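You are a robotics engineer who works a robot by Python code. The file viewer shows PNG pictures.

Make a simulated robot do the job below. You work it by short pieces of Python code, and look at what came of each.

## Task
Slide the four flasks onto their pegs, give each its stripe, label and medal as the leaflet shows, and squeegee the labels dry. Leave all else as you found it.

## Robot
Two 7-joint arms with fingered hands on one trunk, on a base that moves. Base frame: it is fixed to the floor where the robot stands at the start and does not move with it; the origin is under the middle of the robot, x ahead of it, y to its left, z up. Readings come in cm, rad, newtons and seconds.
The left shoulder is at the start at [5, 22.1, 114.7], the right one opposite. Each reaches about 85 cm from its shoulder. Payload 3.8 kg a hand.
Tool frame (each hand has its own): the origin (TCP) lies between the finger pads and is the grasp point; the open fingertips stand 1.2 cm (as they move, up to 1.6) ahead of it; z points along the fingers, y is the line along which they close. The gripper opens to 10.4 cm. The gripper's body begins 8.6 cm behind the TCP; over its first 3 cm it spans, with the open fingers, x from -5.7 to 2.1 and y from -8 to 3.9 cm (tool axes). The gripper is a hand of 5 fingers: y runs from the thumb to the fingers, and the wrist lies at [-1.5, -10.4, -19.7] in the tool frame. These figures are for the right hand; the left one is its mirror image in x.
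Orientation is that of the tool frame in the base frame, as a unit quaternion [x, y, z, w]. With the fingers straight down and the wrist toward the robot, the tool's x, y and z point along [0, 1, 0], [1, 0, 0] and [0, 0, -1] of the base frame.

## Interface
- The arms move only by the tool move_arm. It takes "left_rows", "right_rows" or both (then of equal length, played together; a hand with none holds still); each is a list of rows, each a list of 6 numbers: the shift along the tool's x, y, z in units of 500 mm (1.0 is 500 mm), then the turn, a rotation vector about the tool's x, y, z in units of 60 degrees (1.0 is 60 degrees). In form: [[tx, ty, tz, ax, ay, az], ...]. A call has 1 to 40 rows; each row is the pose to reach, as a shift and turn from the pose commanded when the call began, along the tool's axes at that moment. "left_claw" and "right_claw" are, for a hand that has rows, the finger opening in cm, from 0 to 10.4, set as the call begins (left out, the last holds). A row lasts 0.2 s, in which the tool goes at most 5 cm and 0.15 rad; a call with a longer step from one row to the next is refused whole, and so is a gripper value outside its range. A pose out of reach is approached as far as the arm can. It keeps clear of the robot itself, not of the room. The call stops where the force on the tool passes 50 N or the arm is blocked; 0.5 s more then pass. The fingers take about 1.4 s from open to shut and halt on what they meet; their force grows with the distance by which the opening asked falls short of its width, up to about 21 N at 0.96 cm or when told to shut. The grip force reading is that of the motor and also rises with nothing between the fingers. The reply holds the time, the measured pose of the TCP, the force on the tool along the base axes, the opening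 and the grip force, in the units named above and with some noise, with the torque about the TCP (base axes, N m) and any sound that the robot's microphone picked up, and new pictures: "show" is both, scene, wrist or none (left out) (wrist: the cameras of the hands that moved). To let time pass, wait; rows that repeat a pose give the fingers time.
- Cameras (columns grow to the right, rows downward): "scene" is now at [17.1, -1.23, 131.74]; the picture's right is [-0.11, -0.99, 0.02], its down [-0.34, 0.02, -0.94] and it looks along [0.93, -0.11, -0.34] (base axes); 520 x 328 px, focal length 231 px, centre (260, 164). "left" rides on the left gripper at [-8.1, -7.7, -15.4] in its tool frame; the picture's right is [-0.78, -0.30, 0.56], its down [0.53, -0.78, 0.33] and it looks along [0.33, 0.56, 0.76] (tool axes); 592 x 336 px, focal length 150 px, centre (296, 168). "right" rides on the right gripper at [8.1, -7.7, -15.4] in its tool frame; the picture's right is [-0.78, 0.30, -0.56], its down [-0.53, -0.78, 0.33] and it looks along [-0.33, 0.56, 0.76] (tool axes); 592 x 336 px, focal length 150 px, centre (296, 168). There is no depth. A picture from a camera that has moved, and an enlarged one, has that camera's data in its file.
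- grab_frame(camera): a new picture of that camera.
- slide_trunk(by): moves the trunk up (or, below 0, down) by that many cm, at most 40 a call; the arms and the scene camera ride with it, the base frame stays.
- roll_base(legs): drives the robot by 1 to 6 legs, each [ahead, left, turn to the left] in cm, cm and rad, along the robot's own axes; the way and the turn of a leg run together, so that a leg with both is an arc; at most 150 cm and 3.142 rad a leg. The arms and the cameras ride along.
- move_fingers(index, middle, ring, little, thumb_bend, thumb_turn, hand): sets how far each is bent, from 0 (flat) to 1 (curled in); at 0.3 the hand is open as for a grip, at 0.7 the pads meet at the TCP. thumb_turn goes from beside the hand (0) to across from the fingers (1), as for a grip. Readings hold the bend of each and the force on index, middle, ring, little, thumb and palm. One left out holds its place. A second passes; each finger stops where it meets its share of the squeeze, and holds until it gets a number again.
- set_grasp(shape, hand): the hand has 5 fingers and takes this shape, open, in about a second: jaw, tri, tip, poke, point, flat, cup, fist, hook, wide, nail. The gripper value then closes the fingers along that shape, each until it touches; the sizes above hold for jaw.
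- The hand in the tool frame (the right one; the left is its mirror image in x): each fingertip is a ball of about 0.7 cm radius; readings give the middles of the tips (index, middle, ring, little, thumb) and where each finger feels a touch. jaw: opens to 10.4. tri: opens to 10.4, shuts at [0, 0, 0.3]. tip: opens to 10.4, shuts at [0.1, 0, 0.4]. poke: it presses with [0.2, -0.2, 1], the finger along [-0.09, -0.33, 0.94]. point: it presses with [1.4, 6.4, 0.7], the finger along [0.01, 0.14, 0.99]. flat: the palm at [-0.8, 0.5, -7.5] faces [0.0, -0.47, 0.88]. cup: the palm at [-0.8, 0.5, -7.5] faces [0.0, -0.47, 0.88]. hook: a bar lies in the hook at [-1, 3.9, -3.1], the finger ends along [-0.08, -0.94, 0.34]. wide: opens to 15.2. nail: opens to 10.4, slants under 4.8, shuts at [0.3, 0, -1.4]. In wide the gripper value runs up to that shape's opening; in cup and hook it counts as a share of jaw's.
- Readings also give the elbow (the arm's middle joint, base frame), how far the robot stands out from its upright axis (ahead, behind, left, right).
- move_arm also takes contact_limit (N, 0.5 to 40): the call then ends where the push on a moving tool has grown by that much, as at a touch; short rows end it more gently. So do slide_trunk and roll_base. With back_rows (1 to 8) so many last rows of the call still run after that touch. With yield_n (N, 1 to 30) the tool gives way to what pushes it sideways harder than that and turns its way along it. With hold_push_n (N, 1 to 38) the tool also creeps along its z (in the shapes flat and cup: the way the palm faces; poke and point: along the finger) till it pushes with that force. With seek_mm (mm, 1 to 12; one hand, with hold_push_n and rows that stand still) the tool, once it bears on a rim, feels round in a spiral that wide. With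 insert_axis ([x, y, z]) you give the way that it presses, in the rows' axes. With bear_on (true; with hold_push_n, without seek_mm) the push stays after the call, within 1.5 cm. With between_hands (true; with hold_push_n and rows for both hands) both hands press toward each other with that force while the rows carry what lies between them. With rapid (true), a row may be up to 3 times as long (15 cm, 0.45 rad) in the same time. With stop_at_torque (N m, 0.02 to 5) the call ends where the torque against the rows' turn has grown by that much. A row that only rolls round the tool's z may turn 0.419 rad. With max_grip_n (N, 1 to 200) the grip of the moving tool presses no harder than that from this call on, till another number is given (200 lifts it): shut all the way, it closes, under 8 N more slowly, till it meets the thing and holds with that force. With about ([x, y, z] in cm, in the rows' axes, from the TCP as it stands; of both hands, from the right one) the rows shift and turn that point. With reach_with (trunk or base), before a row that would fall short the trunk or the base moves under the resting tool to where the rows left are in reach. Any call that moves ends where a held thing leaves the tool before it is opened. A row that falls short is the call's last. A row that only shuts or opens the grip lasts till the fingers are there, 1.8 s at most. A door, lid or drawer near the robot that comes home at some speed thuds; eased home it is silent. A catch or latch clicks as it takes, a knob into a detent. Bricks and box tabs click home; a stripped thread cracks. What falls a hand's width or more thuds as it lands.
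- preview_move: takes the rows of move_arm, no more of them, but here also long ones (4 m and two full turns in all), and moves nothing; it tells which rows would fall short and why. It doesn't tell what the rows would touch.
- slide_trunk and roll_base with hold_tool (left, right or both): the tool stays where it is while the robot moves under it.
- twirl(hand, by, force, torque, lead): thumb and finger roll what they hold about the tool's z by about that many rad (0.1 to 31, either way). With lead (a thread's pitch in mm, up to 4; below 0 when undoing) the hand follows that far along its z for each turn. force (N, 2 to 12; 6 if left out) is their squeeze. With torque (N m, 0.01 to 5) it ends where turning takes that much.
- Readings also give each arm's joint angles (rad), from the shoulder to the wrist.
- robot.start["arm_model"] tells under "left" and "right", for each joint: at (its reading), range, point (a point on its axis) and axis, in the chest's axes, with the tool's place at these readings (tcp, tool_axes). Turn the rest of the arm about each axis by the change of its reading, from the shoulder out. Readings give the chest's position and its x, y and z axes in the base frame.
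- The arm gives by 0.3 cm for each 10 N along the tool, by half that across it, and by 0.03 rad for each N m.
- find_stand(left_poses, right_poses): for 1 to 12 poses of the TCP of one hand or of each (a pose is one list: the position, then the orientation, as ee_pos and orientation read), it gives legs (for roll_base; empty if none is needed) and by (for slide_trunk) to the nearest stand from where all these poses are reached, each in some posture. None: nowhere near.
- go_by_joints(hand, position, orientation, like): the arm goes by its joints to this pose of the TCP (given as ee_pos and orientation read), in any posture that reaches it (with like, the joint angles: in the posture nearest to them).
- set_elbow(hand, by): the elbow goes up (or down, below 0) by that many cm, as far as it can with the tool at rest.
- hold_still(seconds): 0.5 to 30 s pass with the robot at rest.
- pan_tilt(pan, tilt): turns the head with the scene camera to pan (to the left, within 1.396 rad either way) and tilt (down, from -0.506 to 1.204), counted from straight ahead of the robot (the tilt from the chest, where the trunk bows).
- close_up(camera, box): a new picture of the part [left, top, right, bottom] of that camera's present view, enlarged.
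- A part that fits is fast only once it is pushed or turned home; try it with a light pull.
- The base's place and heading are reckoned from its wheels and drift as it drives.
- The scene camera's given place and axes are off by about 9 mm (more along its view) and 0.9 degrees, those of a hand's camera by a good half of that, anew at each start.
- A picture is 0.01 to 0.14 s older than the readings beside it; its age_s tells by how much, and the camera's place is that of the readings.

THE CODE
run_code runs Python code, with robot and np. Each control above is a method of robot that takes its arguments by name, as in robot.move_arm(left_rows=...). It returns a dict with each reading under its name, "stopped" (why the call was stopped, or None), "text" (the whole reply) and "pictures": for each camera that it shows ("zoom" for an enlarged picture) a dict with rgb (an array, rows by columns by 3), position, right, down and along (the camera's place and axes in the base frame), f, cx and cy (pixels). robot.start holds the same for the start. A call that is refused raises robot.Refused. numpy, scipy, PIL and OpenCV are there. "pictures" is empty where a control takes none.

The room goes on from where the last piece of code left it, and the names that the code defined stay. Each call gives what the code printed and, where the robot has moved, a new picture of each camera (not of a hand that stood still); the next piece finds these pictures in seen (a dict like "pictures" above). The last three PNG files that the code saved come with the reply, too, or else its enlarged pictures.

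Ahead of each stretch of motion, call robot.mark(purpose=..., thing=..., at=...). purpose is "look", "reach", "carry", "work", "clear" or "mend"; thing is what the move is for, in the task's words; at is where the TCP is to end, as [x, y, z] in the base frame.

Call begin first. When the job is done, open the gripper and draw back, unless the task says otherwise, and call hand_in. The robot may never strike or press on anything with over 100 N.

Request:
begin()

```text
The code runs in /workdir/runs/start0.
clock: 0.0
left_ee_pos: [57.69, 9.3, 109.44]
left_orientation: [0.707, 0.707, 0.0, 0.0]
left_wrist_force: [-0.6, 0.4, -0.2]
left_wrist_torque: [0.0, 0.04, 0.01]
left_grip_width: 10.38
left_gripper_force: 0.0
left_shape: jaw
left_bend: [0.3, 0.3, 0.3, 0.3, 0.3, 0.97]
left_finger forces: [0.0, 0.1, 0.0, 0.1, 0.1, 0.0]
left_fingertips: [[-0.56, 5.76, 0.3], [1.14, 5.9, 0.41], [2.8, 5.98, -0.04], [4.28, 5.71, -1.87], [0.0, -5.89, 0.15]]
left_joint angles: [1.23, 0.14, -0.445, 1.672, 0.335, -2.007, 0.504]
left_elbow: [32.25, 25.06, 103.67]
right_ee_pos: [45.37, -38.57, 107.94]
right_orientation: [0.707, 0.707, 0.0, 0.0]
right_wrist_force: [0.2, -0.1, 0.5]
right_wrist_torque: [0.01, 0.01, 0.0]
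right_grip_width: 10.37
right_gripper_force: 0.1
right_shape: jaw
right_bend: [0.3, 0.3, 0.3, 0.3, 0.3, 0.97]
right_finger forces: [0.0, 0.1, 0.0, 0.0, 0.1, 0.1]
right_fingertips: [[0.66, 5.87, 0.29], [-1.04, 5.92, 0.48], [-2.72, 5.93, -0.07], [-4.29, 5.68, -1.95], [-0.03, -5.89, 0.21]]
right_joint angles: [0.621, 1.873, -0.225, 2.053, 1.67, -1.087, 0.449]
right_elbow: [3.84, -50.46, 123.1]
trunk travel left (down, up): [-22.5, 23.1]
robot x, y, heading: [0.01, 0.02, 0.001]
stands out: [65.3, 31.6, 31.4, 57.4]
chest position: [1.06, -0.1, 115.18]
chest axes: [[0.99, 0.0, -0.1411], [0.0, 1.0, 0.0001], [0.1411, -0.0001, 0.99]]
head pan, tilt: [-0.115, 0.208]
at 0 s; pictures: scene, right, left
```

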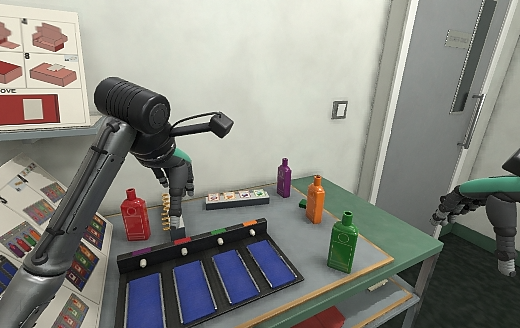

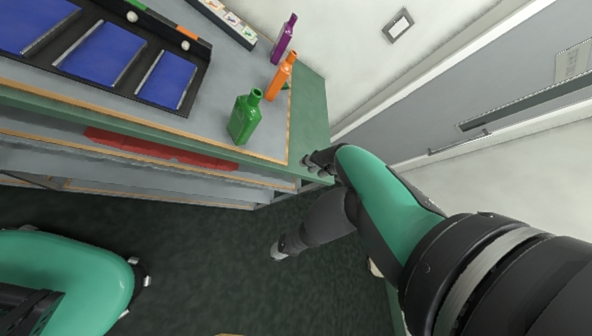

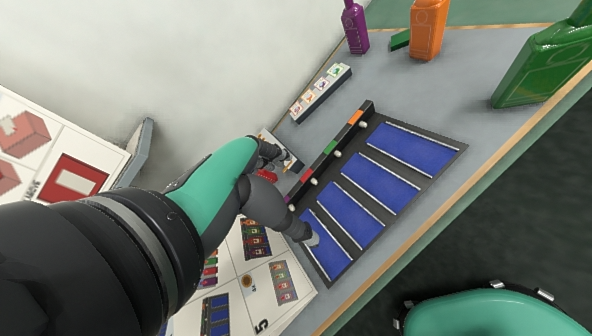

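```python
print(robot.start.keys())
for k,v in robot.start.items():
    if k not in ('pictures','text'): print(k, v)
for c,p in robot.start['pictures'].items():
    print(c,{k:v for k,v in p.items() if k!='rgb'})
r=robot.close_up(camera='scene',box=[0,140,140,328]); print(r['text'])
r=robot.close_up(camera='scene',box=[100,150,310,290])
r=robot.close_up(camera='scene',box=[0,0,130,140])
```

```text
dict_keys(['stopped', 'text', 'clock', 'left_ee_pos', 'left_orientation', 'left_wrist_force', 'left_wrist_torque', 'left_grip_width', 'left_gripper_force', 'left_shape', 'left_bend', 'left_finger forces', 'left_fingertips', 'left_joint angles', 'left_elbow', 'right_ee_pos', 'right_orientation', 'right_wrist_force', 'right_wrist_torque', 'right_grip_width', 'right_gripper_force', 'right_shape', 'right_bend', 'right_finger forces', 'right_fingertips', 'right_joint angles', 'right_elbow', 'trunk travel left (down, up)', 'robot x, y, heading', 'stands out', 'chest position', 'chest axes', 'head pan, tilt', 'pictures', 'arm_model'])
stopped None
clock 0.0
left_ee_pos [57.69, 9.3, 109.44]
left_orientation [0.707, 0.707, 0.0, 0.0]
left_wrist_force [-0.6, 0.4, -0.2]
left_wrist_torque [0.0, 0.04, 0.01]
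left_grip_width 10.38
left_gripper_force 0.0
left_shape jaw
left_bend [0.3, 0.3, 0.3, 0.3, 0.3, 0.97]
left_finger forces [0.0, 0.1, 0.0, 0.1, 0.1, 0.0]
left_fingertips [[-0.56, 5.76, 0.3], [1.14, 5.9, 0.41], [2.8, 5.98, -0.04], [4.28, 5.71, -1.87], [0.0, -5.89, 0.15]]
left_joint angles [1.23, 0.14, -0.445, 1.672, 0.335, -2.007, 0.504]
left_elbow [32.25, 25.06, 103.67]
right_ee_pos [45.37, -38.57, 107.94]
right_orientation [0.707, 0.707, 0.0, 0.0]
right_wrist_force [0.2, -0.1, 0.5]
right_wrist_torque [0.01, 0.01, 0.0]
right_grip_width 10.37
right_gripper_force 0.1
right_shape jaw
right_bend [0.3, 0.3, 0.3, 0.3, 0.3, 0.97]
right_finger forces [0.0, 0.1, 0.0, 0.0, 0.1, 0.1]
right_fingertips [[0.66, 5.87, 0.29], [-1.04, 5.92, 0.48], [-2.72, 5.93, -0.07], [-4.29, 5.68, -1.95], [-0.03, -5.89, 0.21]]
right_joint angles [0.621, 1.873, -0.225, 2.053, 1.67, -1.087, 0.449]
right_elbow [3.84, -50.46, 123.1]
trunk travel left (down, up) [-22.5, 23.1]
robot x, y, heading [0.01, 0.02, 0.001]
stands out [65.3, 31.6, 31.4, 57.4]
chest position [1.06, -0.1, 115.18]
chest axes [[0.99, 0.0, -0.1411], [0.0, 1.0, 0.0001], [0.1411, -0.0001, 0.99]]
head pan, tilt [-0.115, 0.208]
arm_model {'left': {'at': [1.23046, 0.1398, -0.44419, 1.67272, 0.3351, -2.00765, 0.50405], 'range': [[-1.15192, 2.96706], [-0.40143, 2.56563], [-2.56563, 2.56563], [0.03491, 2.51327], [-2.86234, 2.86234], [-2.00713, 2.00713], [-3.00197, 3.00197]], 'point': [[3.97, 15.22, 0.02], [3.97, 22.12, 0.02], [12.15, 23.34, -2.87], [32.29, 24.93, -7.16], [37.88, 20.62, 1.15], [43.69, 10.86, 20.34], [47.59, 10.86, 16.46]], 'axis': [[0.0, -1.0, 0.0001], [0.3335, 0.0001, 0.9427], [-0.9336, -0.1393, 0.3303], [-0.0248, -0.8942, -0.447], [-0.2606, 0.4375, -0.8606], [-0.3408, -0.8757, -0.3419], [-0.7082, -0.0001, 0.706]], 'slides': [False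, False, False, False, False, False, False], 'tcp': [56.81, 9.36, 2.28], 'tool_axes': [[-0.0002, 1.0, -0.0001], [0.9901, 0.0002, 0.1407], [0.1407, -0.0001, -0.9901]]}, 'right': {'at': [0.62081, 1.87344, -0.22497, 2.05321, 1.67063, -1.08682, 0.44872], 'range': [[-1.15192, 2.96706], [-0.40143, 2.56563], [-2.56563, 2.56563], [0.03491, 2.51327], [-2.86234, 2.86234], [-2.00713, 2.00713], [-3.00197, 3.00197]], 'point': [[3.97, -15.2, 0.02], [3.97, -22.1, 0.02], [2.45, -30.46, 2.15], [1.62, -50.17, 8.27], [11.79, -48.73, 11.93], [31.69, -40.17, 17.21], [35.59, -40.17, 13.33]], 'axis': [[0.0, -1.0, 0.0001], [-0.8132, 0.0, -0.582], [-0.1735, -0.9545, 0.2425], [-0.3601, 0.2906, 0.8865], [0.8925, 0.3839, 0.2367], [0.3061, -0.901, 0.3074], [0.7085, 0.0, -0.7057]], 'slides': [False, False, False, False, False, False, False], 'tcp': [44.82, -38.67, -0.84], 'tool_axes': [[0.0, 1.0, 0.0], [0.99, 0.0, 0.1412], [0.1412, 0.0, -0.99]]}}
scene {'position': array([ 17.1 ,  -1.23, 131.74]), 'right': array([-0.1145, -0.9933,  0.0162]), 'down': array([-0.3415,  0.024 , -0.9396]), 'along': array([ 0.9329, -0.1132, -0.342 ]), 'f': 230.8, 'cx': 260.0, 'cy': 164.0, 'age_s': 0.036}
right {'position': array([ 37.66, -30.52, 123.45]), 'right': array([ 0.2954, -0.7759,  0.5573]), 'down': array([-0.7764, -0.5351, -0.3333]), 'along': array([ 0.5568, -0.3342, -0.7605]), 'f': 150.2, 'cx': 296.0, 'cy': 168.0, 'age_s': 0.029}
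left {'position': array([ 50.15,   1.26, 124.89]), 'right': array([-0.2958, -0.7769, -0.5556]), 'down': array([-0.7777,  0.5336, -0.3323]), 'along': array([ 0.5547,  0.3339, -0.7622]), 'f': 150.2, 'cx': 296.0, 'cy': 168.0, 'age_s': 0.035}
1.74 times; it has an f, cx and cy of its own
at 0 s; pictures: 002_zoom.png, 003_zoom.png, 004_zoom.png
```

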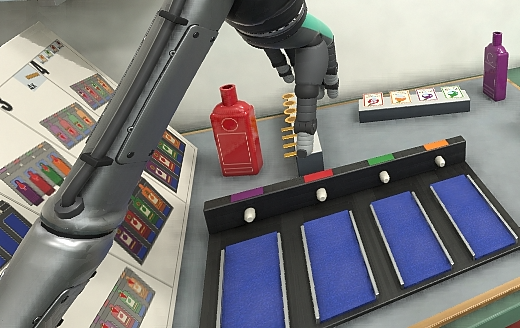

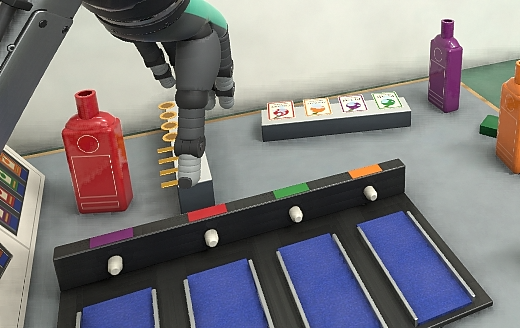

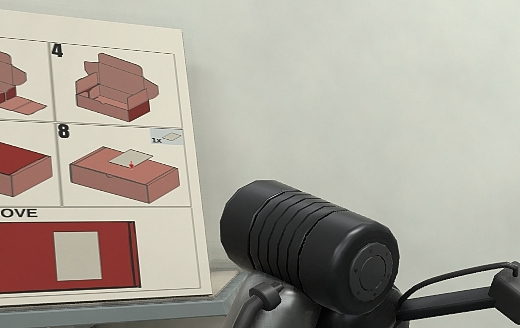

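```python
r=robot.close_up(camera='left',box=[150,190,350,336])
r=robot.close_up(camera='left',box=[220,40,400,220])
r=robot.close_up(camera='left',box=[330,0,470,90])
```

```text
at 0 s; pictures: 005_zoom.png, 006_zoom.png, 007_zoom.png
```

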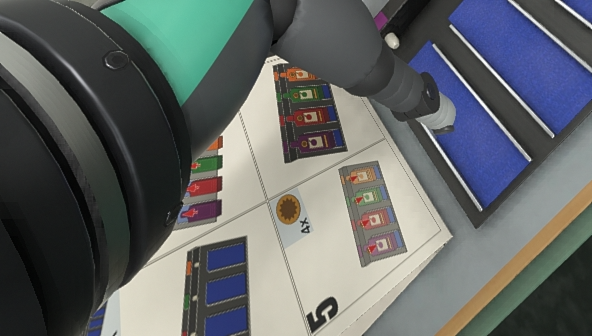

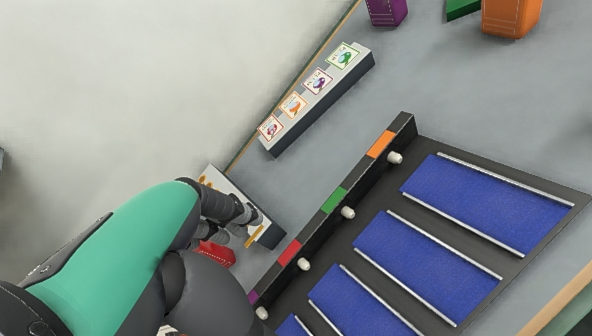

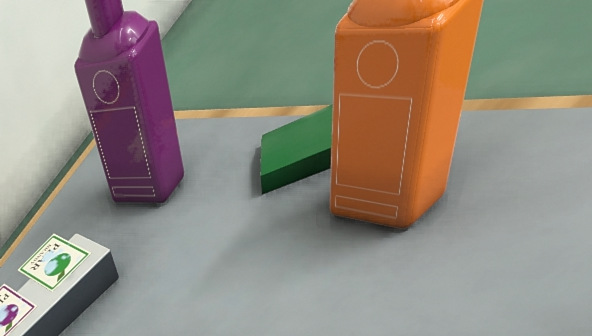

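```python
robot.mark(purpose="look", thing="leaflet", at=[57.7,9.3,109.4])
r=robot.pan_tilt(pan=0.6,tilt=0.55)
print(r['text'])
```

```text
clock: 1.5
left_ee_pos: [57.69, 9.3, 109.44]
left_orientation: [0.707, 0.707, 0.0, 0.0]
left_wrist_force: [-0.2, 0.0, -0.2]
left_wrist_torque: [-0.03, -0.02, -0.01]
left_grip_width: 10.38
left_gripper_force: 0.1
left_shape: jaw
left_bend: [0.3, 0.3, 0.3, 0.3, 0.3, 0.97]
left_finger forces: [0.1, 0.0, 0.0, 0.1, 0.0, 0.0]
left_fingertips: [[-0.56, 5.76, 0.3], [1.14, 5.9, 0.41], [2.8, 5.98, -0.04], [4.28, 5.71, -1.87], [0.0, -5.89, 0.15]]
left_joint angles: [1.23, 0.14, -0.445, 1.672, 0.335, -2.007, 0.504]
left_elbow: [32.25, 25.06, 103.67]
right_ee_pos: [45.36, -38.57, 107.94]
right_orientation: [0.707, 0.707, 0.0, 0.0]
right_wrist_force: [0.3, 0.4, 0.2]
right_wrist_torque: [-0.01, -0.01, -0.02]
right_grip_width: 10.37
right_gripper_force: 0.1
right_shape: jaw
right_bend: [0.3, 0.3, 0.3, 0.3, 0.3, 0.97]
right_finger forces: [0.0, 0.0, 0.1, 0.0, 0.0, 0.0]
right_fingertips: [[0.66, 5.87, 0.29], [-1.04, 5.92, 0.48], [-2.72, 5.93, -0.07], [-4.29, 5.68, -1.95], [-0.03, -5.89, 0.21]]
right_joint angles: [0.621, 1.873, -0.225, 2.053, 1.67, -1.087, 0.449]
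right_elbow: [3.84, -50.46, 123.1]
trunk travel left (down, up): [-22.5, 23.1]
robot x, y, heading: [0.01, 0.02, 0.001]
stands out: [65.3, 31.6, 31.4, 57.4]
chest position: [1.06, -0.1, 115.18]
chest axes: [[0.99, 0.0, -0.141], [0.0, 1.0, 0.0001], [0.141, -0.0001, 0.99]]
head pan, tilt: [0.599, 0.552]
at 1 s; pictures: scene
```

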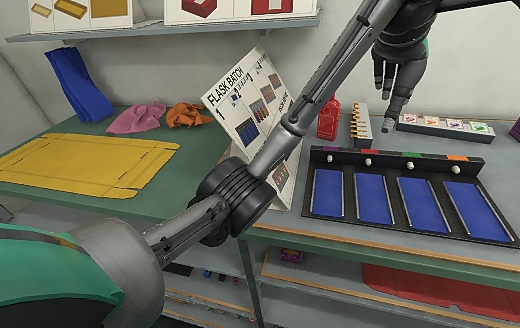

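```python
r=robot.close_up(camera='scene',box=[190,40,320,160])
r=robot.close_up(camera='scene',box=[300,80,420,170])
r=robot.close_up(camera='scene',box=[390,90,510,170])
```

```text
at 1 s; pictures: 010_zoom.png, 011_zoom.png, 012_zoom.png
```

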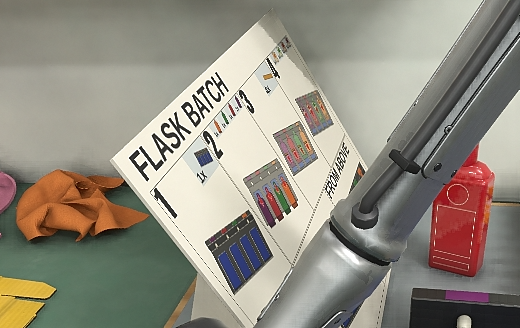

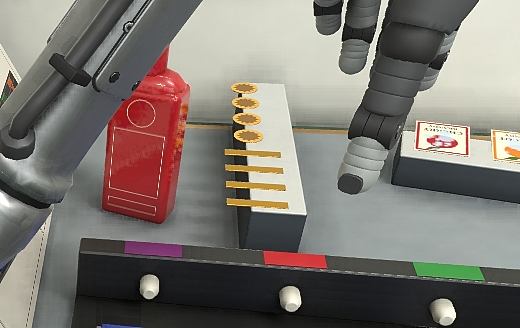

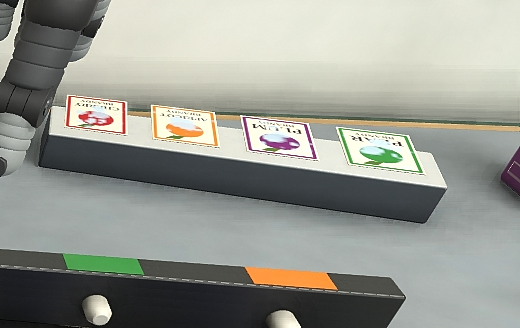

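```python
from PIL import Image, ImageDraw
from scipy.spatial.transform import Rotation as Rot
import cv2
np.set_printoptions(precision=3,suppress=True,linewidth=160)
def ray(p,u,v):
    d=np.array(p['along'])+np.array(p['right'])*(u-p['cx'])/p['f']+np.array(p['down'])*(v-p['cy'])/p['f']
    return np.array(p['position'],float), d/np.linalg.norm(d)
def proj(p,X):
    d=np.array(X,float)-np.array(p['position'])
    z=d@np.array(p['along'])
    return np.stack([p['cx']+p['f']*(d@np.array(p['right']))/z, p['cy']+p['f']*(d@np.array(p['down']))/z],-1)
def onz(p,u,v,z):
    o,d=ray(p,u,v); return o+d*(z-o[2])/d[2]
def tri(*obs):
    A=np.zeros((3,3));b=np.zeros(3);rs=[]
    for p,u,v in obs:
        o,d=ray(p,u,v);M=np.eye(3)-np.outer(d,d);A+=M;b+=M@o;rs.append((o,M))
    X=np.linalg.solve(A,b)
    return X,[round(float(np.linalg.norm(M@(X-o))),2) for o,M in rs]
def zoom(cam,box):
    return robot.close_up(camera=cam,box=box)['pictures']['zoom']
def save(p,name,s=2,grid=True,box=None):
    im=Image.fromarray(np.asarray(p['rgb']).astype(np.uint8))
    if box is None: box=[0,0,im.width,im.height]
    im=im.crop(box); im=im.resize((int(im.width*s),int(im.height*s)),Image.BICUBIC)
    if grid:
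        d=ImageDraw.Draw(im); st=50 if s<3 else 20
        for x in range(-(-box[0]//st)*st,box[2],st):
            X=(x-box[0])*s; d.line([X,0,X,8],fill=(255,255,0)); d.text((X+2,8),str(x),fill=(255,255,0))
        for y in range(-(-box[1]//st)*st,box[3],st):
            Y=(y-box[1])*s; d.line([0,Y,8,Y],fill=(255,255,0)); d.text((10,Y-5),str(y),fill=(255,255,0))
    im.save(name)
S0=robot.start['pictures']['scene'];L0=robot.start['pictures']['left'];R0=robot.start['pictures']['right']
S1=seen['scene']
zs=zoom('scene',[290,130,520,260]); zl=zoom('left',[270,85,480,295]); zr=zoom('right',[0,0,330,190])
for z in (zs,zl,zr): print({k:v for k,v in z.items() if k!='rgb'}, z['rgb'].shape)
save(zs,'a.png');save(zl,'b.png');save(zr,'c.png')
```

```text
{'position': array([ 14.43,   5.66, 128.52]), 'right': array([ 0.558, -0.826, -0.08 ]), 'down': array([-0.548, -0.295, -0.782]), 'along': array([ 0.623,  0.48 , -0.618]), 'f': 521.8, 'cx': -67.8, 'cy': 93.9, 'age_s': 0.049} (328, 520, 3)
{'position': array([ 50.15,   1.26, 124.89]), 'right': array([-0.296, -0.777, -0.556]), 'down': array([-0.778,  0.534, -0.332]), 'along': array([ 0.555,  0.334, -0.762]), 'f': 240.4, 'cx': 169.6, 'cy': 132.8, 'age_s': 0.047} (336, 592, 3)
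{'position': array([ 37.65, -30.52, 123.45]), 'right': array([ 0.295, -0.776,  0.557]), 'down': array([-0.776, -0.535, -0.333]), 'along': array([ 0.557, -0.334, -0.76 ]), 'f': 265.7, 'cx': 523.5, 'cy': 297.1, 'age_s': 0.041} (336, 592, 3)
at 1 s; pictures: a.png, b.png, c.png
```

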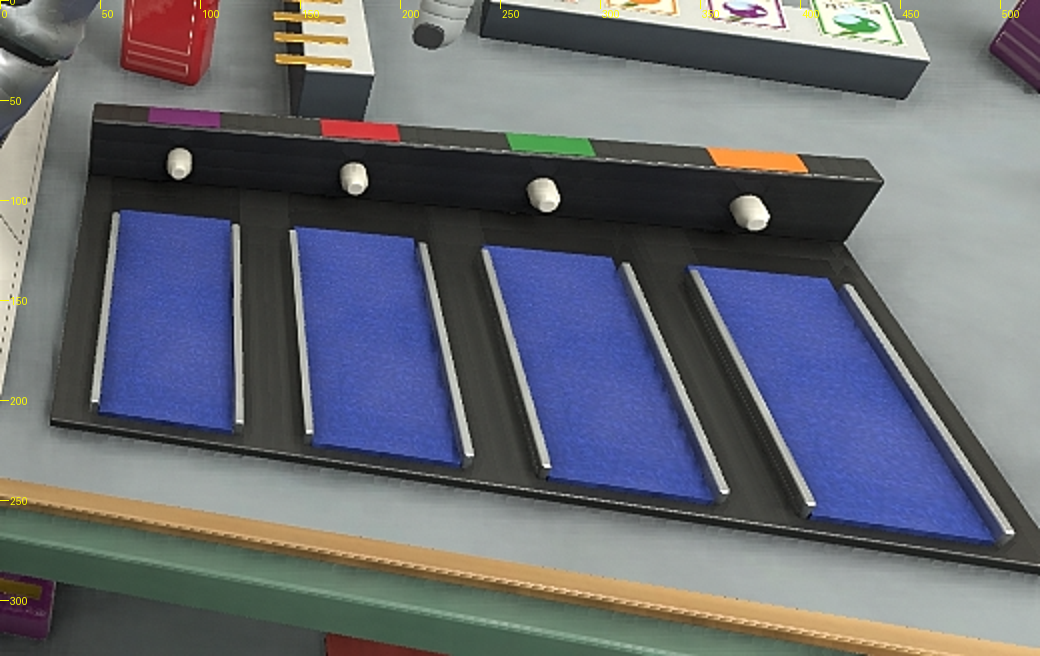

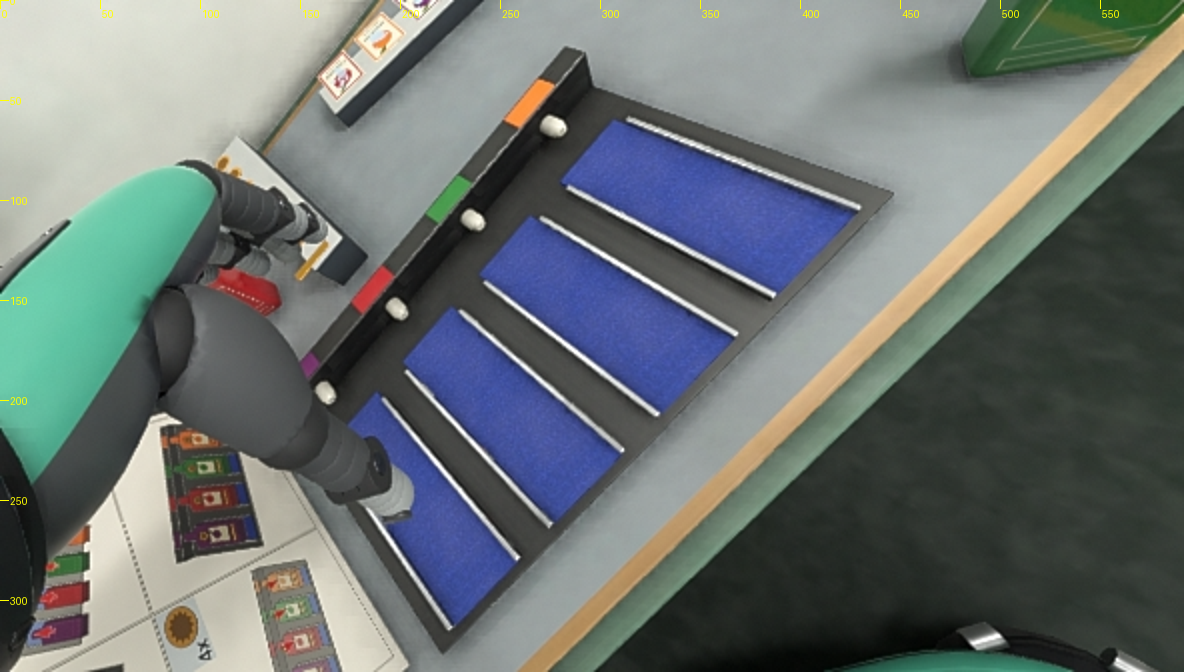

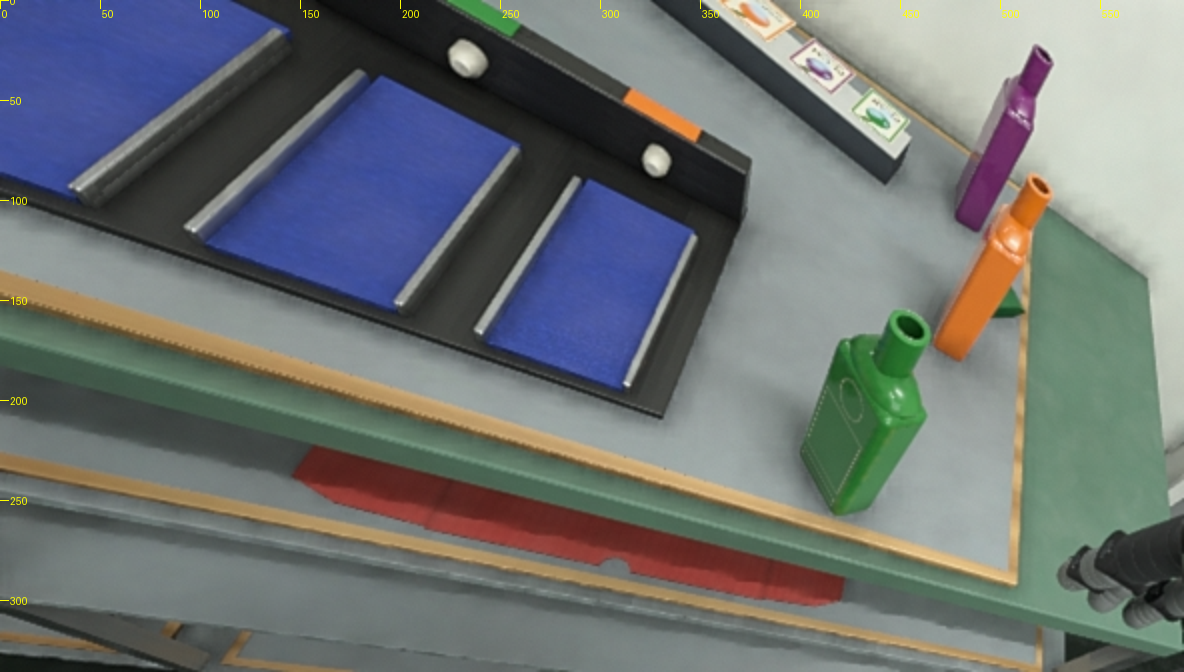

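```python
def T(*obs): 
    X,e=tri(*[(p,u/2,v/2) for p,u,v in obs]); return X,e
pts={
'peg4tip':[(zs,754,218),(zl,560,129),(zr,652,163)],
'peg3tip':[(zs,545,202),(zl,479,224),(zr,461,62)],
'peg2tip':[(zs,355,186),(zl,402,313)],
'peg1tip':[(zs,179,170),(zl,329,398)],
'plateFR':[(zl,893,193),(zr,662,414)],
'plateFL':[(zs,51,421),(zl,444,652)],
'wallTR_front':[(zs,883,181),(zl,585,53),(zr,751,171)],
'rail4R_near':[(zs,1008,535),(zl,860,208),(zr,627,385)],
'rail4R_far':[(zs,848,286),(zl,627,119),(zr,694,236)],
'rail4L_near':[(zs,809,509),(zl,774,296),(zr,479,333)],
'rail4L_far':[(zs,692,269),(zl,567,186),(zr,577,178)],
'rail3R_near':[(zs,724,493),(zl,737,334),(zr,399,305)],
'rail3L_near':[(zs,544,470),(zl,659,414),(zr,190,231)],
'rail2R_near':[(zs,468,458),(zl,623,450),(zr,74,191)],
'rail2L_near':[(zs,309,433),(zl,551,525)],
'rail1R_near':[(zs,239,423),(zl,518,559)],
'rail1L_near':[(zs,95,402),(zl,451,629)],
'rail1R_far':[(zs,236,225),(zl,383,398)],
}
for k,o in pts.items(): print(k,*T(*o))
```

```text
peg4tip [73.338 -5.953 90.38 ] [1.04, 0.96, 0.34]
peg3tip [70.064  2.967 90.356] [0.94, 0.93, 0.35]
peg2tip [67.617 11.94  89.741] [0.85, 0.85]
peg1tip [64.151 20.924 90.067] [0.8, 0.8]
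plateFR [ 59.021 -16.451  87.135] [0.4, 0.4]
plateFL [45.623 20.044 87.05 ] [0.67, 0.67]
wallTR_front [ 76.83  -10.443  92.162] [1.16, 0.96, 0.25]
rail4R_near [ 58.403 -14.998  88.578] [1.09, 0.93, 0.51]
rail4R_far [ 71.649 -10.132  88.931] [1.18, 1.05, 0.4]
rail4L_near [56.13  -8.787 88.564] [1.07, 0.95, 0.51]
rail4L_far [69.425 -3.95  89.031] [1.04, 1.0, 0.44]
rail3R_near [55.101 -5.959 88.697] [0.98, 0.93, 0.52]
rail3L_near [52.864  0.231 88.644] [0.91, 0.9, 0.54]
rail2R_near [51.844  3.078 88.667] [0.9, 0.93, 0.55]
rail2L_near [50.168  9.216 88.033] [0.72, 0.72]
rail1R_near [49.082 12.126 88.152] [0.73, 0.73]
rail1L_near [46.785 18.324 88.332] [0.69, 0.69]
rail1R_far [62.413 16.813 88.705] [0.8, 0.8]
at 1 s; pictures: none, as the robot has not moved
```

```python
z1=zoom('scene',[325,95,412,150]); z2=zoom('scene',[392,100,479,155]); z3=zoom('scene',[433,105,520,160])
save(z1,'a.png');save(z2,'b.png');save(z3,'c.png')
```

```text
at 1 s; pictures: a.png, b.png, c.png
```

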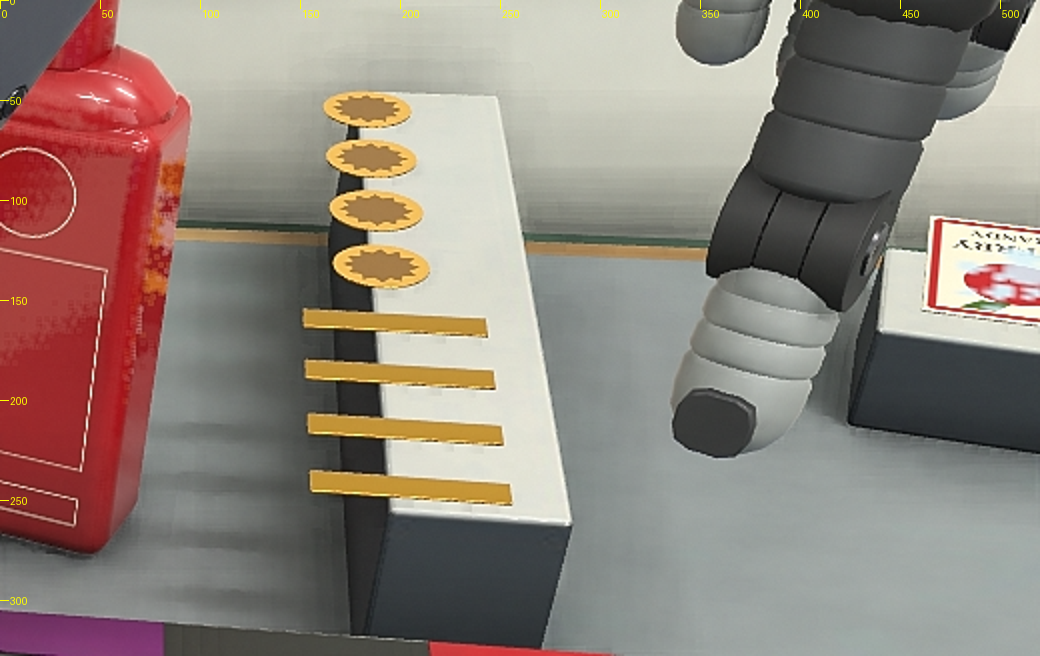

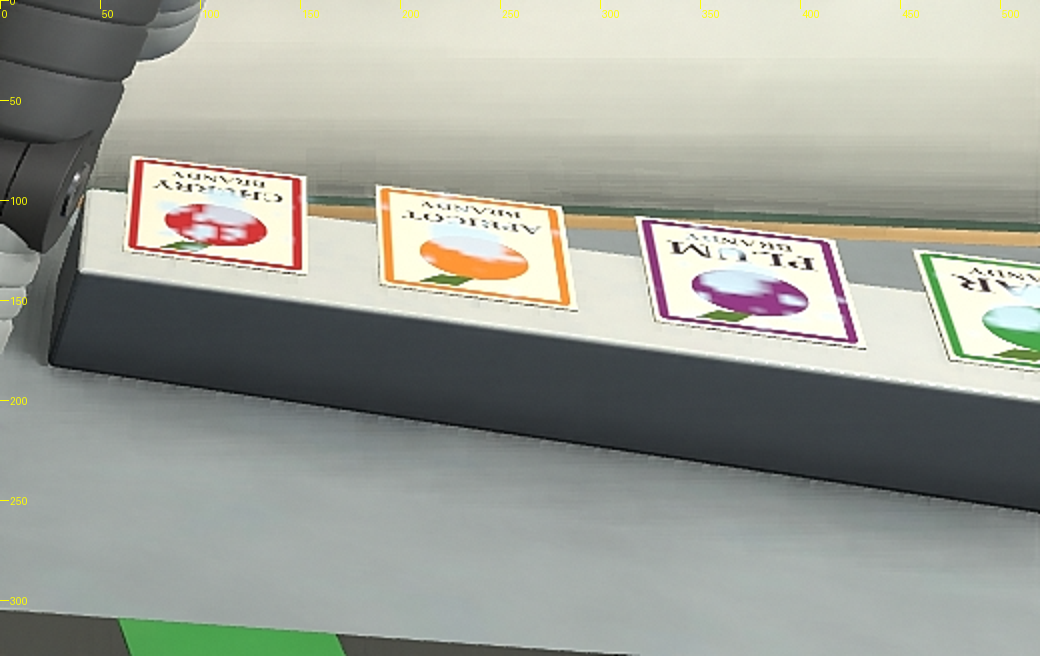

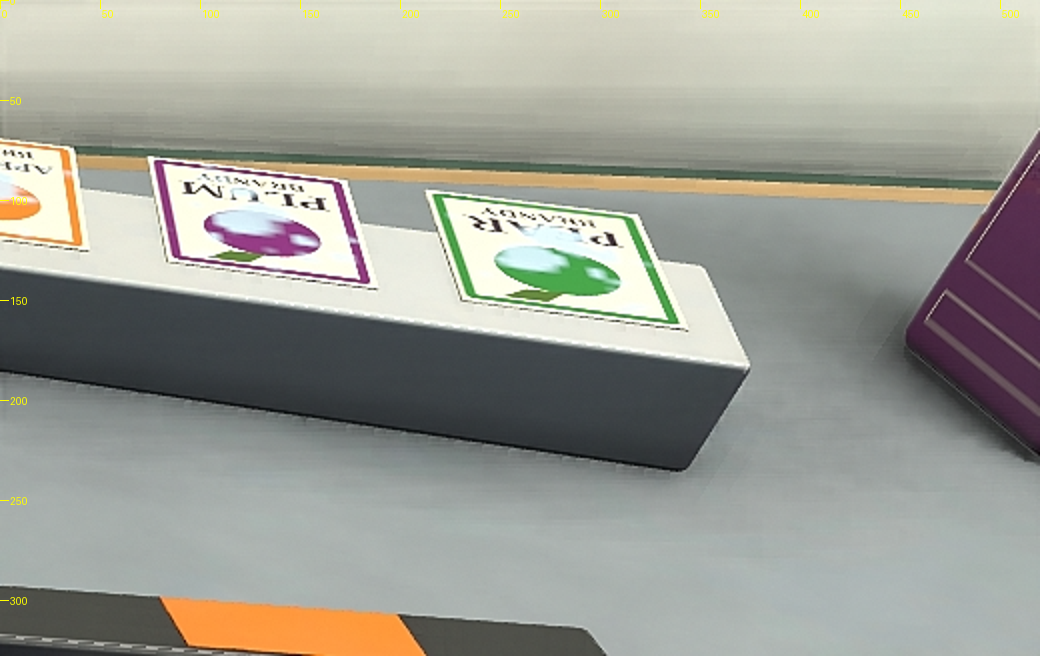

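```python
za=zoom('left',[330,0,592,149]); zb=zoom('right',[200,0,340,150])
save(za,'a.png');save(zb,'b.png');save(S0,'c.png',s=4,box=[100,140,440,328])
```

```text
at 1 s; pictures: a.png, b.png, c.png
```

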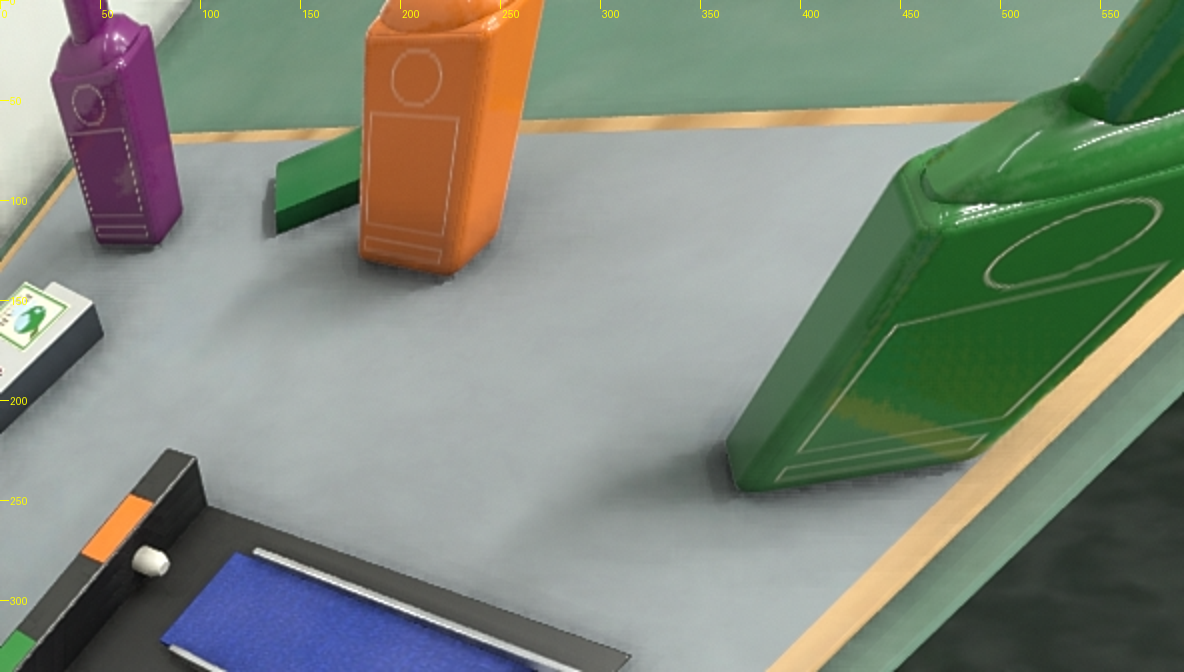

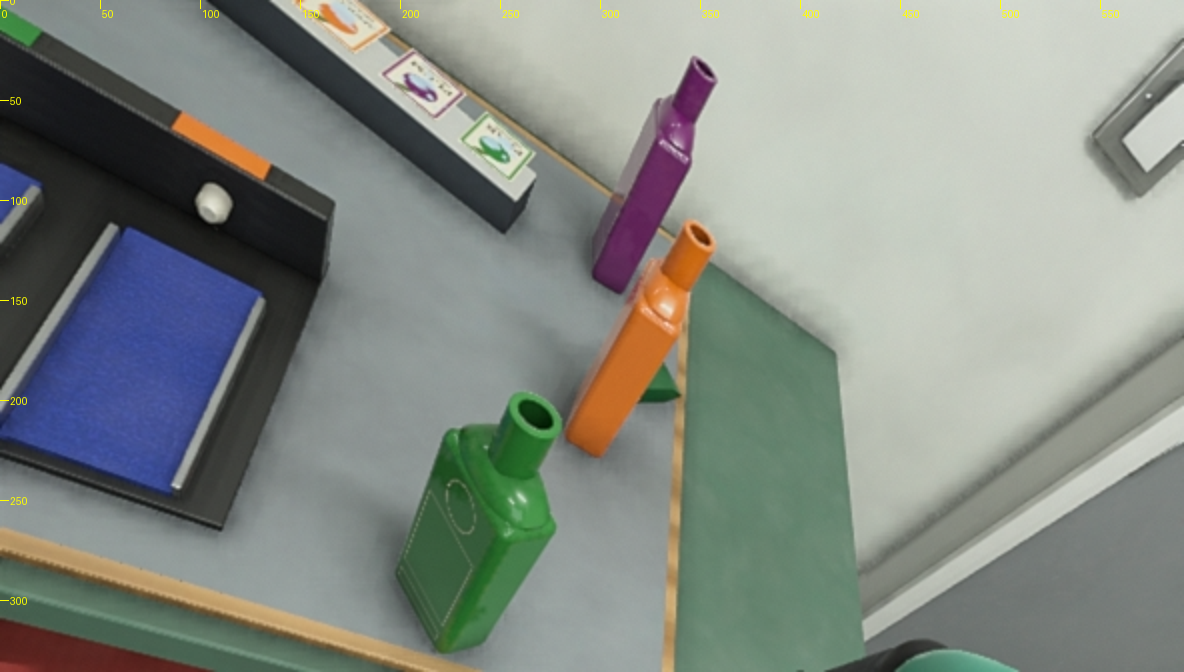

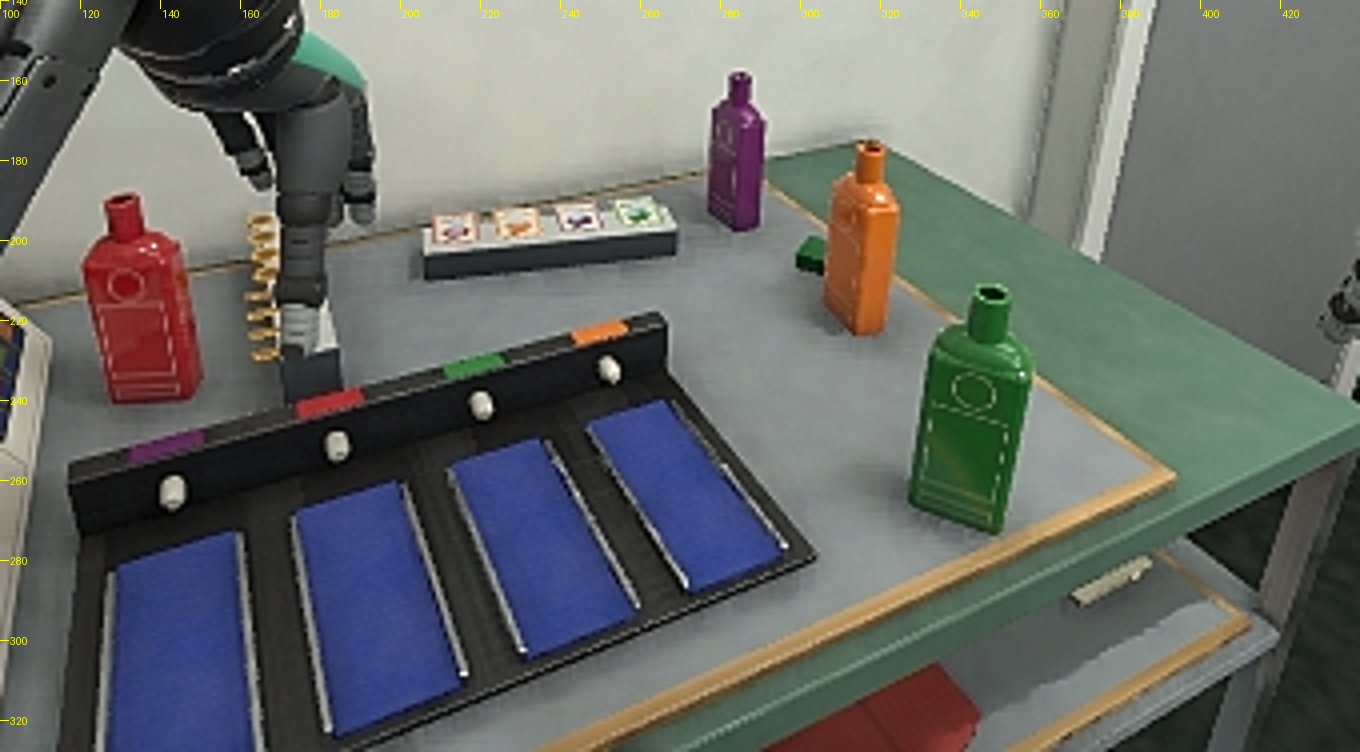

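```python
th=np.radians(20.2); U=np.array([np.cos(th),np.sin(th),0]); V=np.array([-np.sin(th),np.cos(th),0])
def tf(X): X=np.array(X); return np.array([X@U,X@V,X[2]])
def c4(x,y): return (S0,100+x/4,140+y/4)
def h(p,x,y): return (p,x/2,y/2)
for n,o in {'green mouth':[c4(992,294),h(zb,535,413)],'orange mouth':[c4(871,147),h(zb,698,234)],'purple mouth':[c4(740,76),h(zb,704,69)],
 'green botFR':[c4(998,533),h(zb,441,651),h(za,978,458)],'green botFL':[c4(910,503),h(zb,397,577),h(za,740,488)],
 'orange botFR':[c4(853,335),h(zb,568,438),h(za,450,275)],'orange botFL':[c4(824,305),h(za,360,260)],
 'purple botFR':[c4(733,230),h(zb,594,277),h(za,157,245)],'purple botFL':[c4(708,213),h(za,95,242)],
 'labelblock botFR':[c4(676,254),h(zb,505,232),h(za,103,335),h(z3,683,469)],
 'labelblock topFR':[c4(677,231),h(zb,518,199),h(za,94,303),h(z3,749,367)],
 'labelblock topFL':[c4(424,254),h(zl,334,116),h(z2,78,271)],
 'stripeblock topFR':[c4(338,350),h(zl,344,234),h(z1,571,523)],
 'stripeblock topBR':[h(zl,238,137),h(z1,497,97)],
 'squeegee c':[c4(797,254),h(za,276,212)],
 'mat FR':[c4(1176,477),h(zr,1017,584)],
 }.items():
    X,e=tri(*o); print(n,X,tf(X),e)
for k in ['peg1tip','peg4tip','plateFR','plateFL','wallTR_front']: print(k,tf(T(*pts[k])[0]))
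for n,o in {'red botFL':c4(112,403),'red botFR':c4(190,400),'tableedge':c4(1000,612),'wall':c4(600,190),'leaflet':c4(50,340)}.items():
    X=onz(*o,86.7);print(n,X,tf(X))
print('robot',tf([0,0,0]))
```

```text
green mouth [ 60.642 -26.98  103.54 ] [ 47.596 -46.26  103.54 ] [0.4, 0.4]
orange mouth [ 80.836 -27.131 103.951] [ 66.495 -53.375 103.951] [0.25, 0.25]
purple mouth [ 98.844 -20.725 103.817] [ 85.608 -53.581 103.817] [0.24, 0.24]
green botFR [ 59.81  -28.843  86.378] [ 46.172 -47.721  86.378] [0.83, 0.51, 0.52]
green botFL [ 62.958 -24.433  86.139] [ 50.649 -44.669  86.139] [0.77, 0.6, 0.71]
orange botFR [ 81.819 -26.918  86.222] [ 67.492 -53.515  86.222] [0.87, 0.42, 0.51]
orange botFL [ 91.375 -28.313  82.333] [ 75.978 -58.123  82.333] [0.28, 0.28]
purple botFR [100.251 -20.378  86.625] [ 87.048 -53.741  86.625] [0.87, 0.3, 0.6]
purple botFL [117.109 -21.799  79.314] [102.379 -60.895  79.314] [0.33, 0.33]
labelblock botFR [ 94.807 -14.023  87.414] [ 84.133 -45.897  87.414] [0.59, 0.34, 1.33, 1.14]
labelblock topFR [ 94.767 -14.066  90.129] [ 84.081 -45.924  90.129] [0.71, 0.36, 1.27, 1.1]
labelblock topFL [91.009  9.183 90.691] [ 88.582 -22.807  90.691] [0.54, 1.33, 0.85]
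stripeblock topFR [76.686 13.491 91.256] [ 76.628 -13.818  91.256] [0.58, 0.89, 0.75]
stripeblock topBR [94.904 20.027 94.011] [ 95.982 -13.975  94.011] [0.82, 0.82]
squeegee c [ 99.077 -27.707  83.57 ] [ 83.416 -60.214  83.57 ] [0.28, 0.28]
mat FR [ 63.094 -43.765  86.673] [ 44.101 -62.859  86.673] [0.49, 0.49]
peg1tip [67.431 -2.514 90.067]
peg4tip [ 66.772 -30.911  90.38 ]
plateFR [ 49.71  -35.819  87.135]
plateFL [49.738  3.058 87.05 ]
wallTR_front [ 68.498 -36.33   92.162]
red botFL [77.144 30.181 86.7  ] [82.821  1.687 86.7  ]
red botFR [76.962 24.653 86.7  ] [80.741 -3.438 86.7  ]
tableedge [ 53.587 -26.716  86.7  ] [ 41.066 -43.577  86.7  ]
wall [109.887  -8.188  86.7  ] [100.301 -45.628  86.7  ]
leaflet [85.769 38.356 86.7  ] [93.737  6.381 86.7  ]
robot [0. 0. 0.]
at 1 s; pictures: none, as the robot has not moved
```

```python
def Z(p,x,y,z): return tf(onz(p,x/2,y/2,z))
zt=90.7
print('stripe1',[Z(z1,*q,zt) for q in [(310,471),(311,490),(510,484),(512,503)]])
print('stripe2',[Z(z1,*q,zt) for q in [(307,414),(308,432),(502,426),(504,444)]])
print('stripe4',[Z(z1,*q,zt) for q in [(303,309),(304,326),(486,319),(488,336)]])
print('medal1',[Z(z1,*q,zt) for q in [(333,264),(430,268),(380,245),(383,287)]])
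print('medal2',[Z(z1,*q,zt) for q in [(329,208),(423,212),(375,190),(377,230)]])
print('medal4',[Z(z1,*q,zt) for q in [(324,107),(411,111),(367,92),(368,126)]])
print('block',[Z(z1,*q,zt) for q in [(391,512),(571,523),(497,97)]])
print('cherry',[Z(z2,*q,zt) for q in [(132,157),(306,176),(307,274),(124,251)]])
print('apricot',[Z(z2,*q,zt) for q in [(376,184),(563,206),(577,310),(380,285)]])
print('pear',[Z(z3,*q,zt) for q in [(426,190),(639,214),(688,329),(462,301)]])
print('lblock',[Z(z3,*q,zt) for q in [(749,367),(706,266)]],Z(z2,78,271,zt),Z(z2,88,190,zt))
for q in [(500,286),(545,292),(410,305),(500,292)]:
    for z in (8,25): print(q,z,onz(L0,*q,z))
for q in [(140,265),(148,285),(60,232),(130,262)]:
    for z in (8,25): print(q,z,onz(R0,*q,z))
save(zoom('right',[0,100,400,336]),'a.png')
```

```text
stripe1 [array([79.093, -8.939, 90.7  ]), array([78.186, -8.913, 90.7  ]), array([ 78.989, -13.572,  90.7  ]), array([ 78.1  , -13.525,  90.7  ])]
stripe2 [array([81.926, -9.018, 90.7  ]), array([81.013, -8.994, 90.7  ]), array([ 81.807, -13.676,  90.7  ]), array([ 80.912, -13.631,  90.7  ])]
stripe4 [array([87.628, -9.219, 90.7  ]), array([86.66 , -9.194, 90.7  ]), array([ 87.486, -13.854,  90.7  ]), array([ 86.537, -13.811,  90.7  ])]
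medal1 [array([ 90.357, -10.153,  90.7  ]), array([ 90.333, -12.687,  90.7  ]), array([ 91.625, -11.477,  90.7  ]), array([ 89.096, -11.374,  90.7  ])]
medal2 [array([ 93.856, -10.253,  90.7  ]), array([ 93.797, -12.79 ,  90.7  ]), array([ 95.129, -11.591,  90.7  ]), array([ 92.554, -11.464,  90.7  ])]
medal4 [array([100.808, -10.517,  90.7  ]), array([100.673, -13.013,  90.7  ]), array([101.994, -11.841,  90.7  ]), array([ 99.513, -11.7  ,  90.7  ])]
block [array([ 77.366, -10.709,  90.7  ]), array([ 77.332, -14.761,  90.7  ]), array([101.85 , -15.572,  90.7  ])]
cherry [array([ 94.548, -26.035,  90.7  ]), array([ 93.724, -30.117,  90.7  ]), array([ 88.079, -28.77 ,  90.7  ]), array([ 88.951, -24.707,  90.7  ])]
apricot [array([ 93.381, -31.706,  90.7  ]), array([ 92.455, -35.813,  90.7  ]), array([ 86.754, -34.412,  90.7  ]), array([ 87.644, -30.315,  90.7  ])]
pear [array([ 90.697, -42.993,  90.7  ]), array([ 89.83 , -47.124,  90.7  ]), array([ 84.16 , -45.722,  90.7  ]), array([ 85.015, -41.605,  90.7  ])]
lblock [array([ 82.528, -46.183,  90.7  ]), array([ 87.277, -47.404,  90.7  ])] [ 87.734 -23.381  90.7  ] [ 92.43  -24.525  90.7  ]
(500, 286) 8 [ 20.036 -18.6     8.   ]
(500, 286) 25 [ 24.416 -15.712  25.   ]
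(545, 292) 8 [ 15.654 -29.402   8.   ]
(545, 292) 25 [ 20.671 -24.943  25.   ]
(410, 305) 8 [20.345 19.414  8.   ]
(410, 305) 25 [24.679 16.774 25.   ]
(500, 292) 8 [ 18.232 -17.062   8.   ]
(500, 292) 25 [ 22.874 -14.397  25.   ]
(140, 265) 8 [ 18.989 -21.156   8.   ]
(140, 265) 25 [ 21.738 -22.535  25.   ]
(148, 285) 8 [ 12.716 -29.526   8.   ]
(148, 285) 25 [ 16.389 -29.672  25.   ]
(60, 232) 8 [22.197 12.131  8.   ]
(60, 232) 25 [24.474  5.851 25.   ]
(130, 262) 8 [ 19.045 -16.795   8.   ]
(130, 262) 25 [ 21.786 -18.816  25.   ]
at 1 s; pictures: a.png
```

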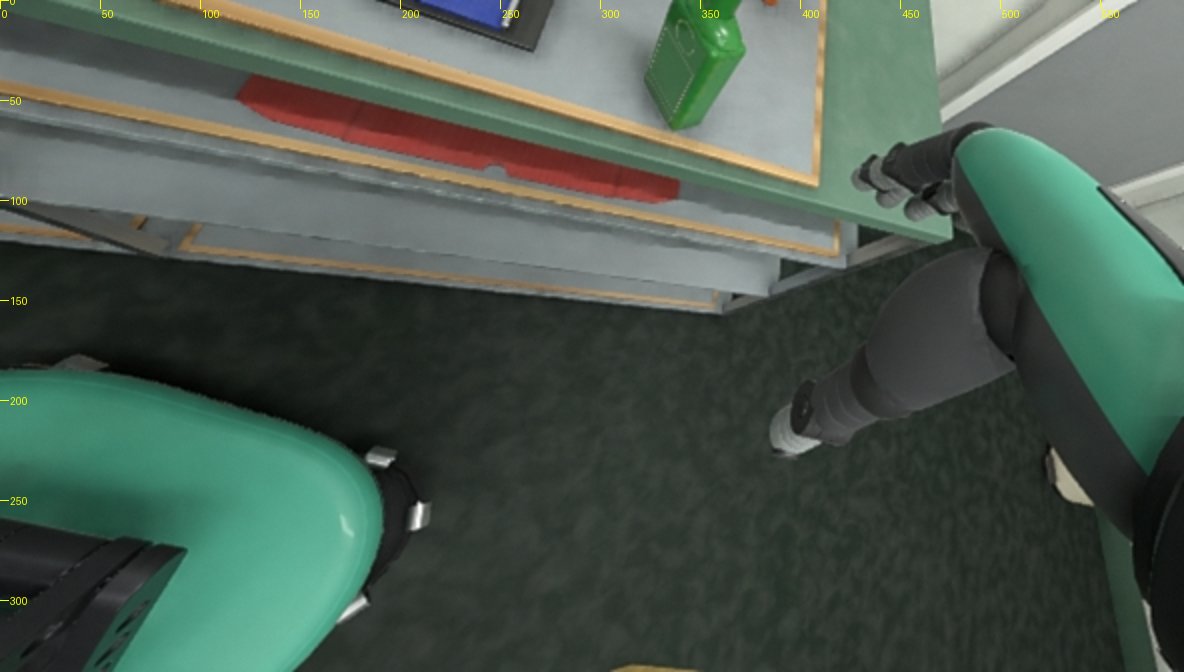

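```python
from scipy.optimize import least_squares
AM=robot.start['arm_model']
def fk_chest(hand,q,full=False):
    m=AM[hand]; Rm=np.eye(3); t=np.zeros(3); P=[]
    for i in range(7):
        a=np.array(m['axis'][i]); a=a/np.linalg.norm(a); p=np.array(m['point'][i])
        P.append(Rm@p+t)
        Ri=Rot.from_rotvec(a*(q[i]-m['at'][i])).as_matrix()
        t=Rm@(p-Ri@p)+t; Rm=Rm@Ri
    pos=Rm@np.array(m['tcp'])+t; Rt=Rm@np.array(m['tool_axes']).T
    return (pos,Rt,np.array(P)) if full else (pos,Rt)
def chest_of(r): return np.array(r['chest position']), np.array(r['chest axes']).T
cp,cR=chest_of(robot.start)
for hd in ('left','right'):
    p,Rt,P=fk_chest(hd,robot.start[hd+'_joint angles'],True); print(cp+cR@p,(cR@Rt)); 
    for q4 in (0.035,0.2,0.4,0.8):
        q=list(robot.start[hd+'_joint angles']); q[3]=q4; P=fk_chest(hd,q,True)[2]; print(q4,np.linalg.norm(P[5]-P[1]))
def bf(u,v,z): return U*u+V*v+np.array([0,0,z])
def ori(y,z):
    z=np.array(z,float);z/=np.linalg.norm(z);y=np.array(y,float);y=y-z*(y@z);y/=np.linalg.norm(y)
    return np.stack([np.cross(y,z),y,z],1)
def quat(R): return Rot.from_matrix(R).as_quat().tolist()
DN=np.array([0,0,-1.])
for uu in (80,90,97):
    r=robot.find_stand(left_poses=[list(bf(uu,-11,93))+quat(ori(U,DN))]); print(uu,r['text'])
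r=robot.find_stand(left_poses=[list(bf(97,-11,93))+quat(ori(U,DN)),list(bf(55,-2,93))+quat(ori(U,DN))]); print(r)
```

```text
[ 57.639   9.256 109.371] [[-0.     1.    -0.001]
 [ 1.     0.     0.001]
 [ 0.001 -0.001 -1.   ]]
0.035 62.089185685544564
0.2 62.27698993894417
0.4 61.93865059250464
0.8 59.4212768818213
[ 45.323 -38.78  108.024] [[ 0.  1.  0.]
 [ 1. -0.  0.]
 [ 0.  0. -1.]]
0.035 62.08873133292718
0.2 62.27697478754692
0.4 61.93916622560907
0.8 59.42282830364981
80 legs: [[15.0, 0.0, 0.0]]
by: 0.0
90 legs: [[22.5, -7.5, 0.0]]
by: -10.0
97 legs: [[22.5, -15.0, 0.0], [0.0, 0.0, -0.262]]
by: -10.0
{'stopped': None, 'text': 'legs: [[22.5, -15.0, 0.0], [0.0, 0.0, -0.262]]\nby: -20.0', 'legs': [[22.5, -15.0, 0.0], [0.0, 0.0, -0.262]], 'by': -20.0, 'pictures': {}}
at 1 s; pictures: scene
```

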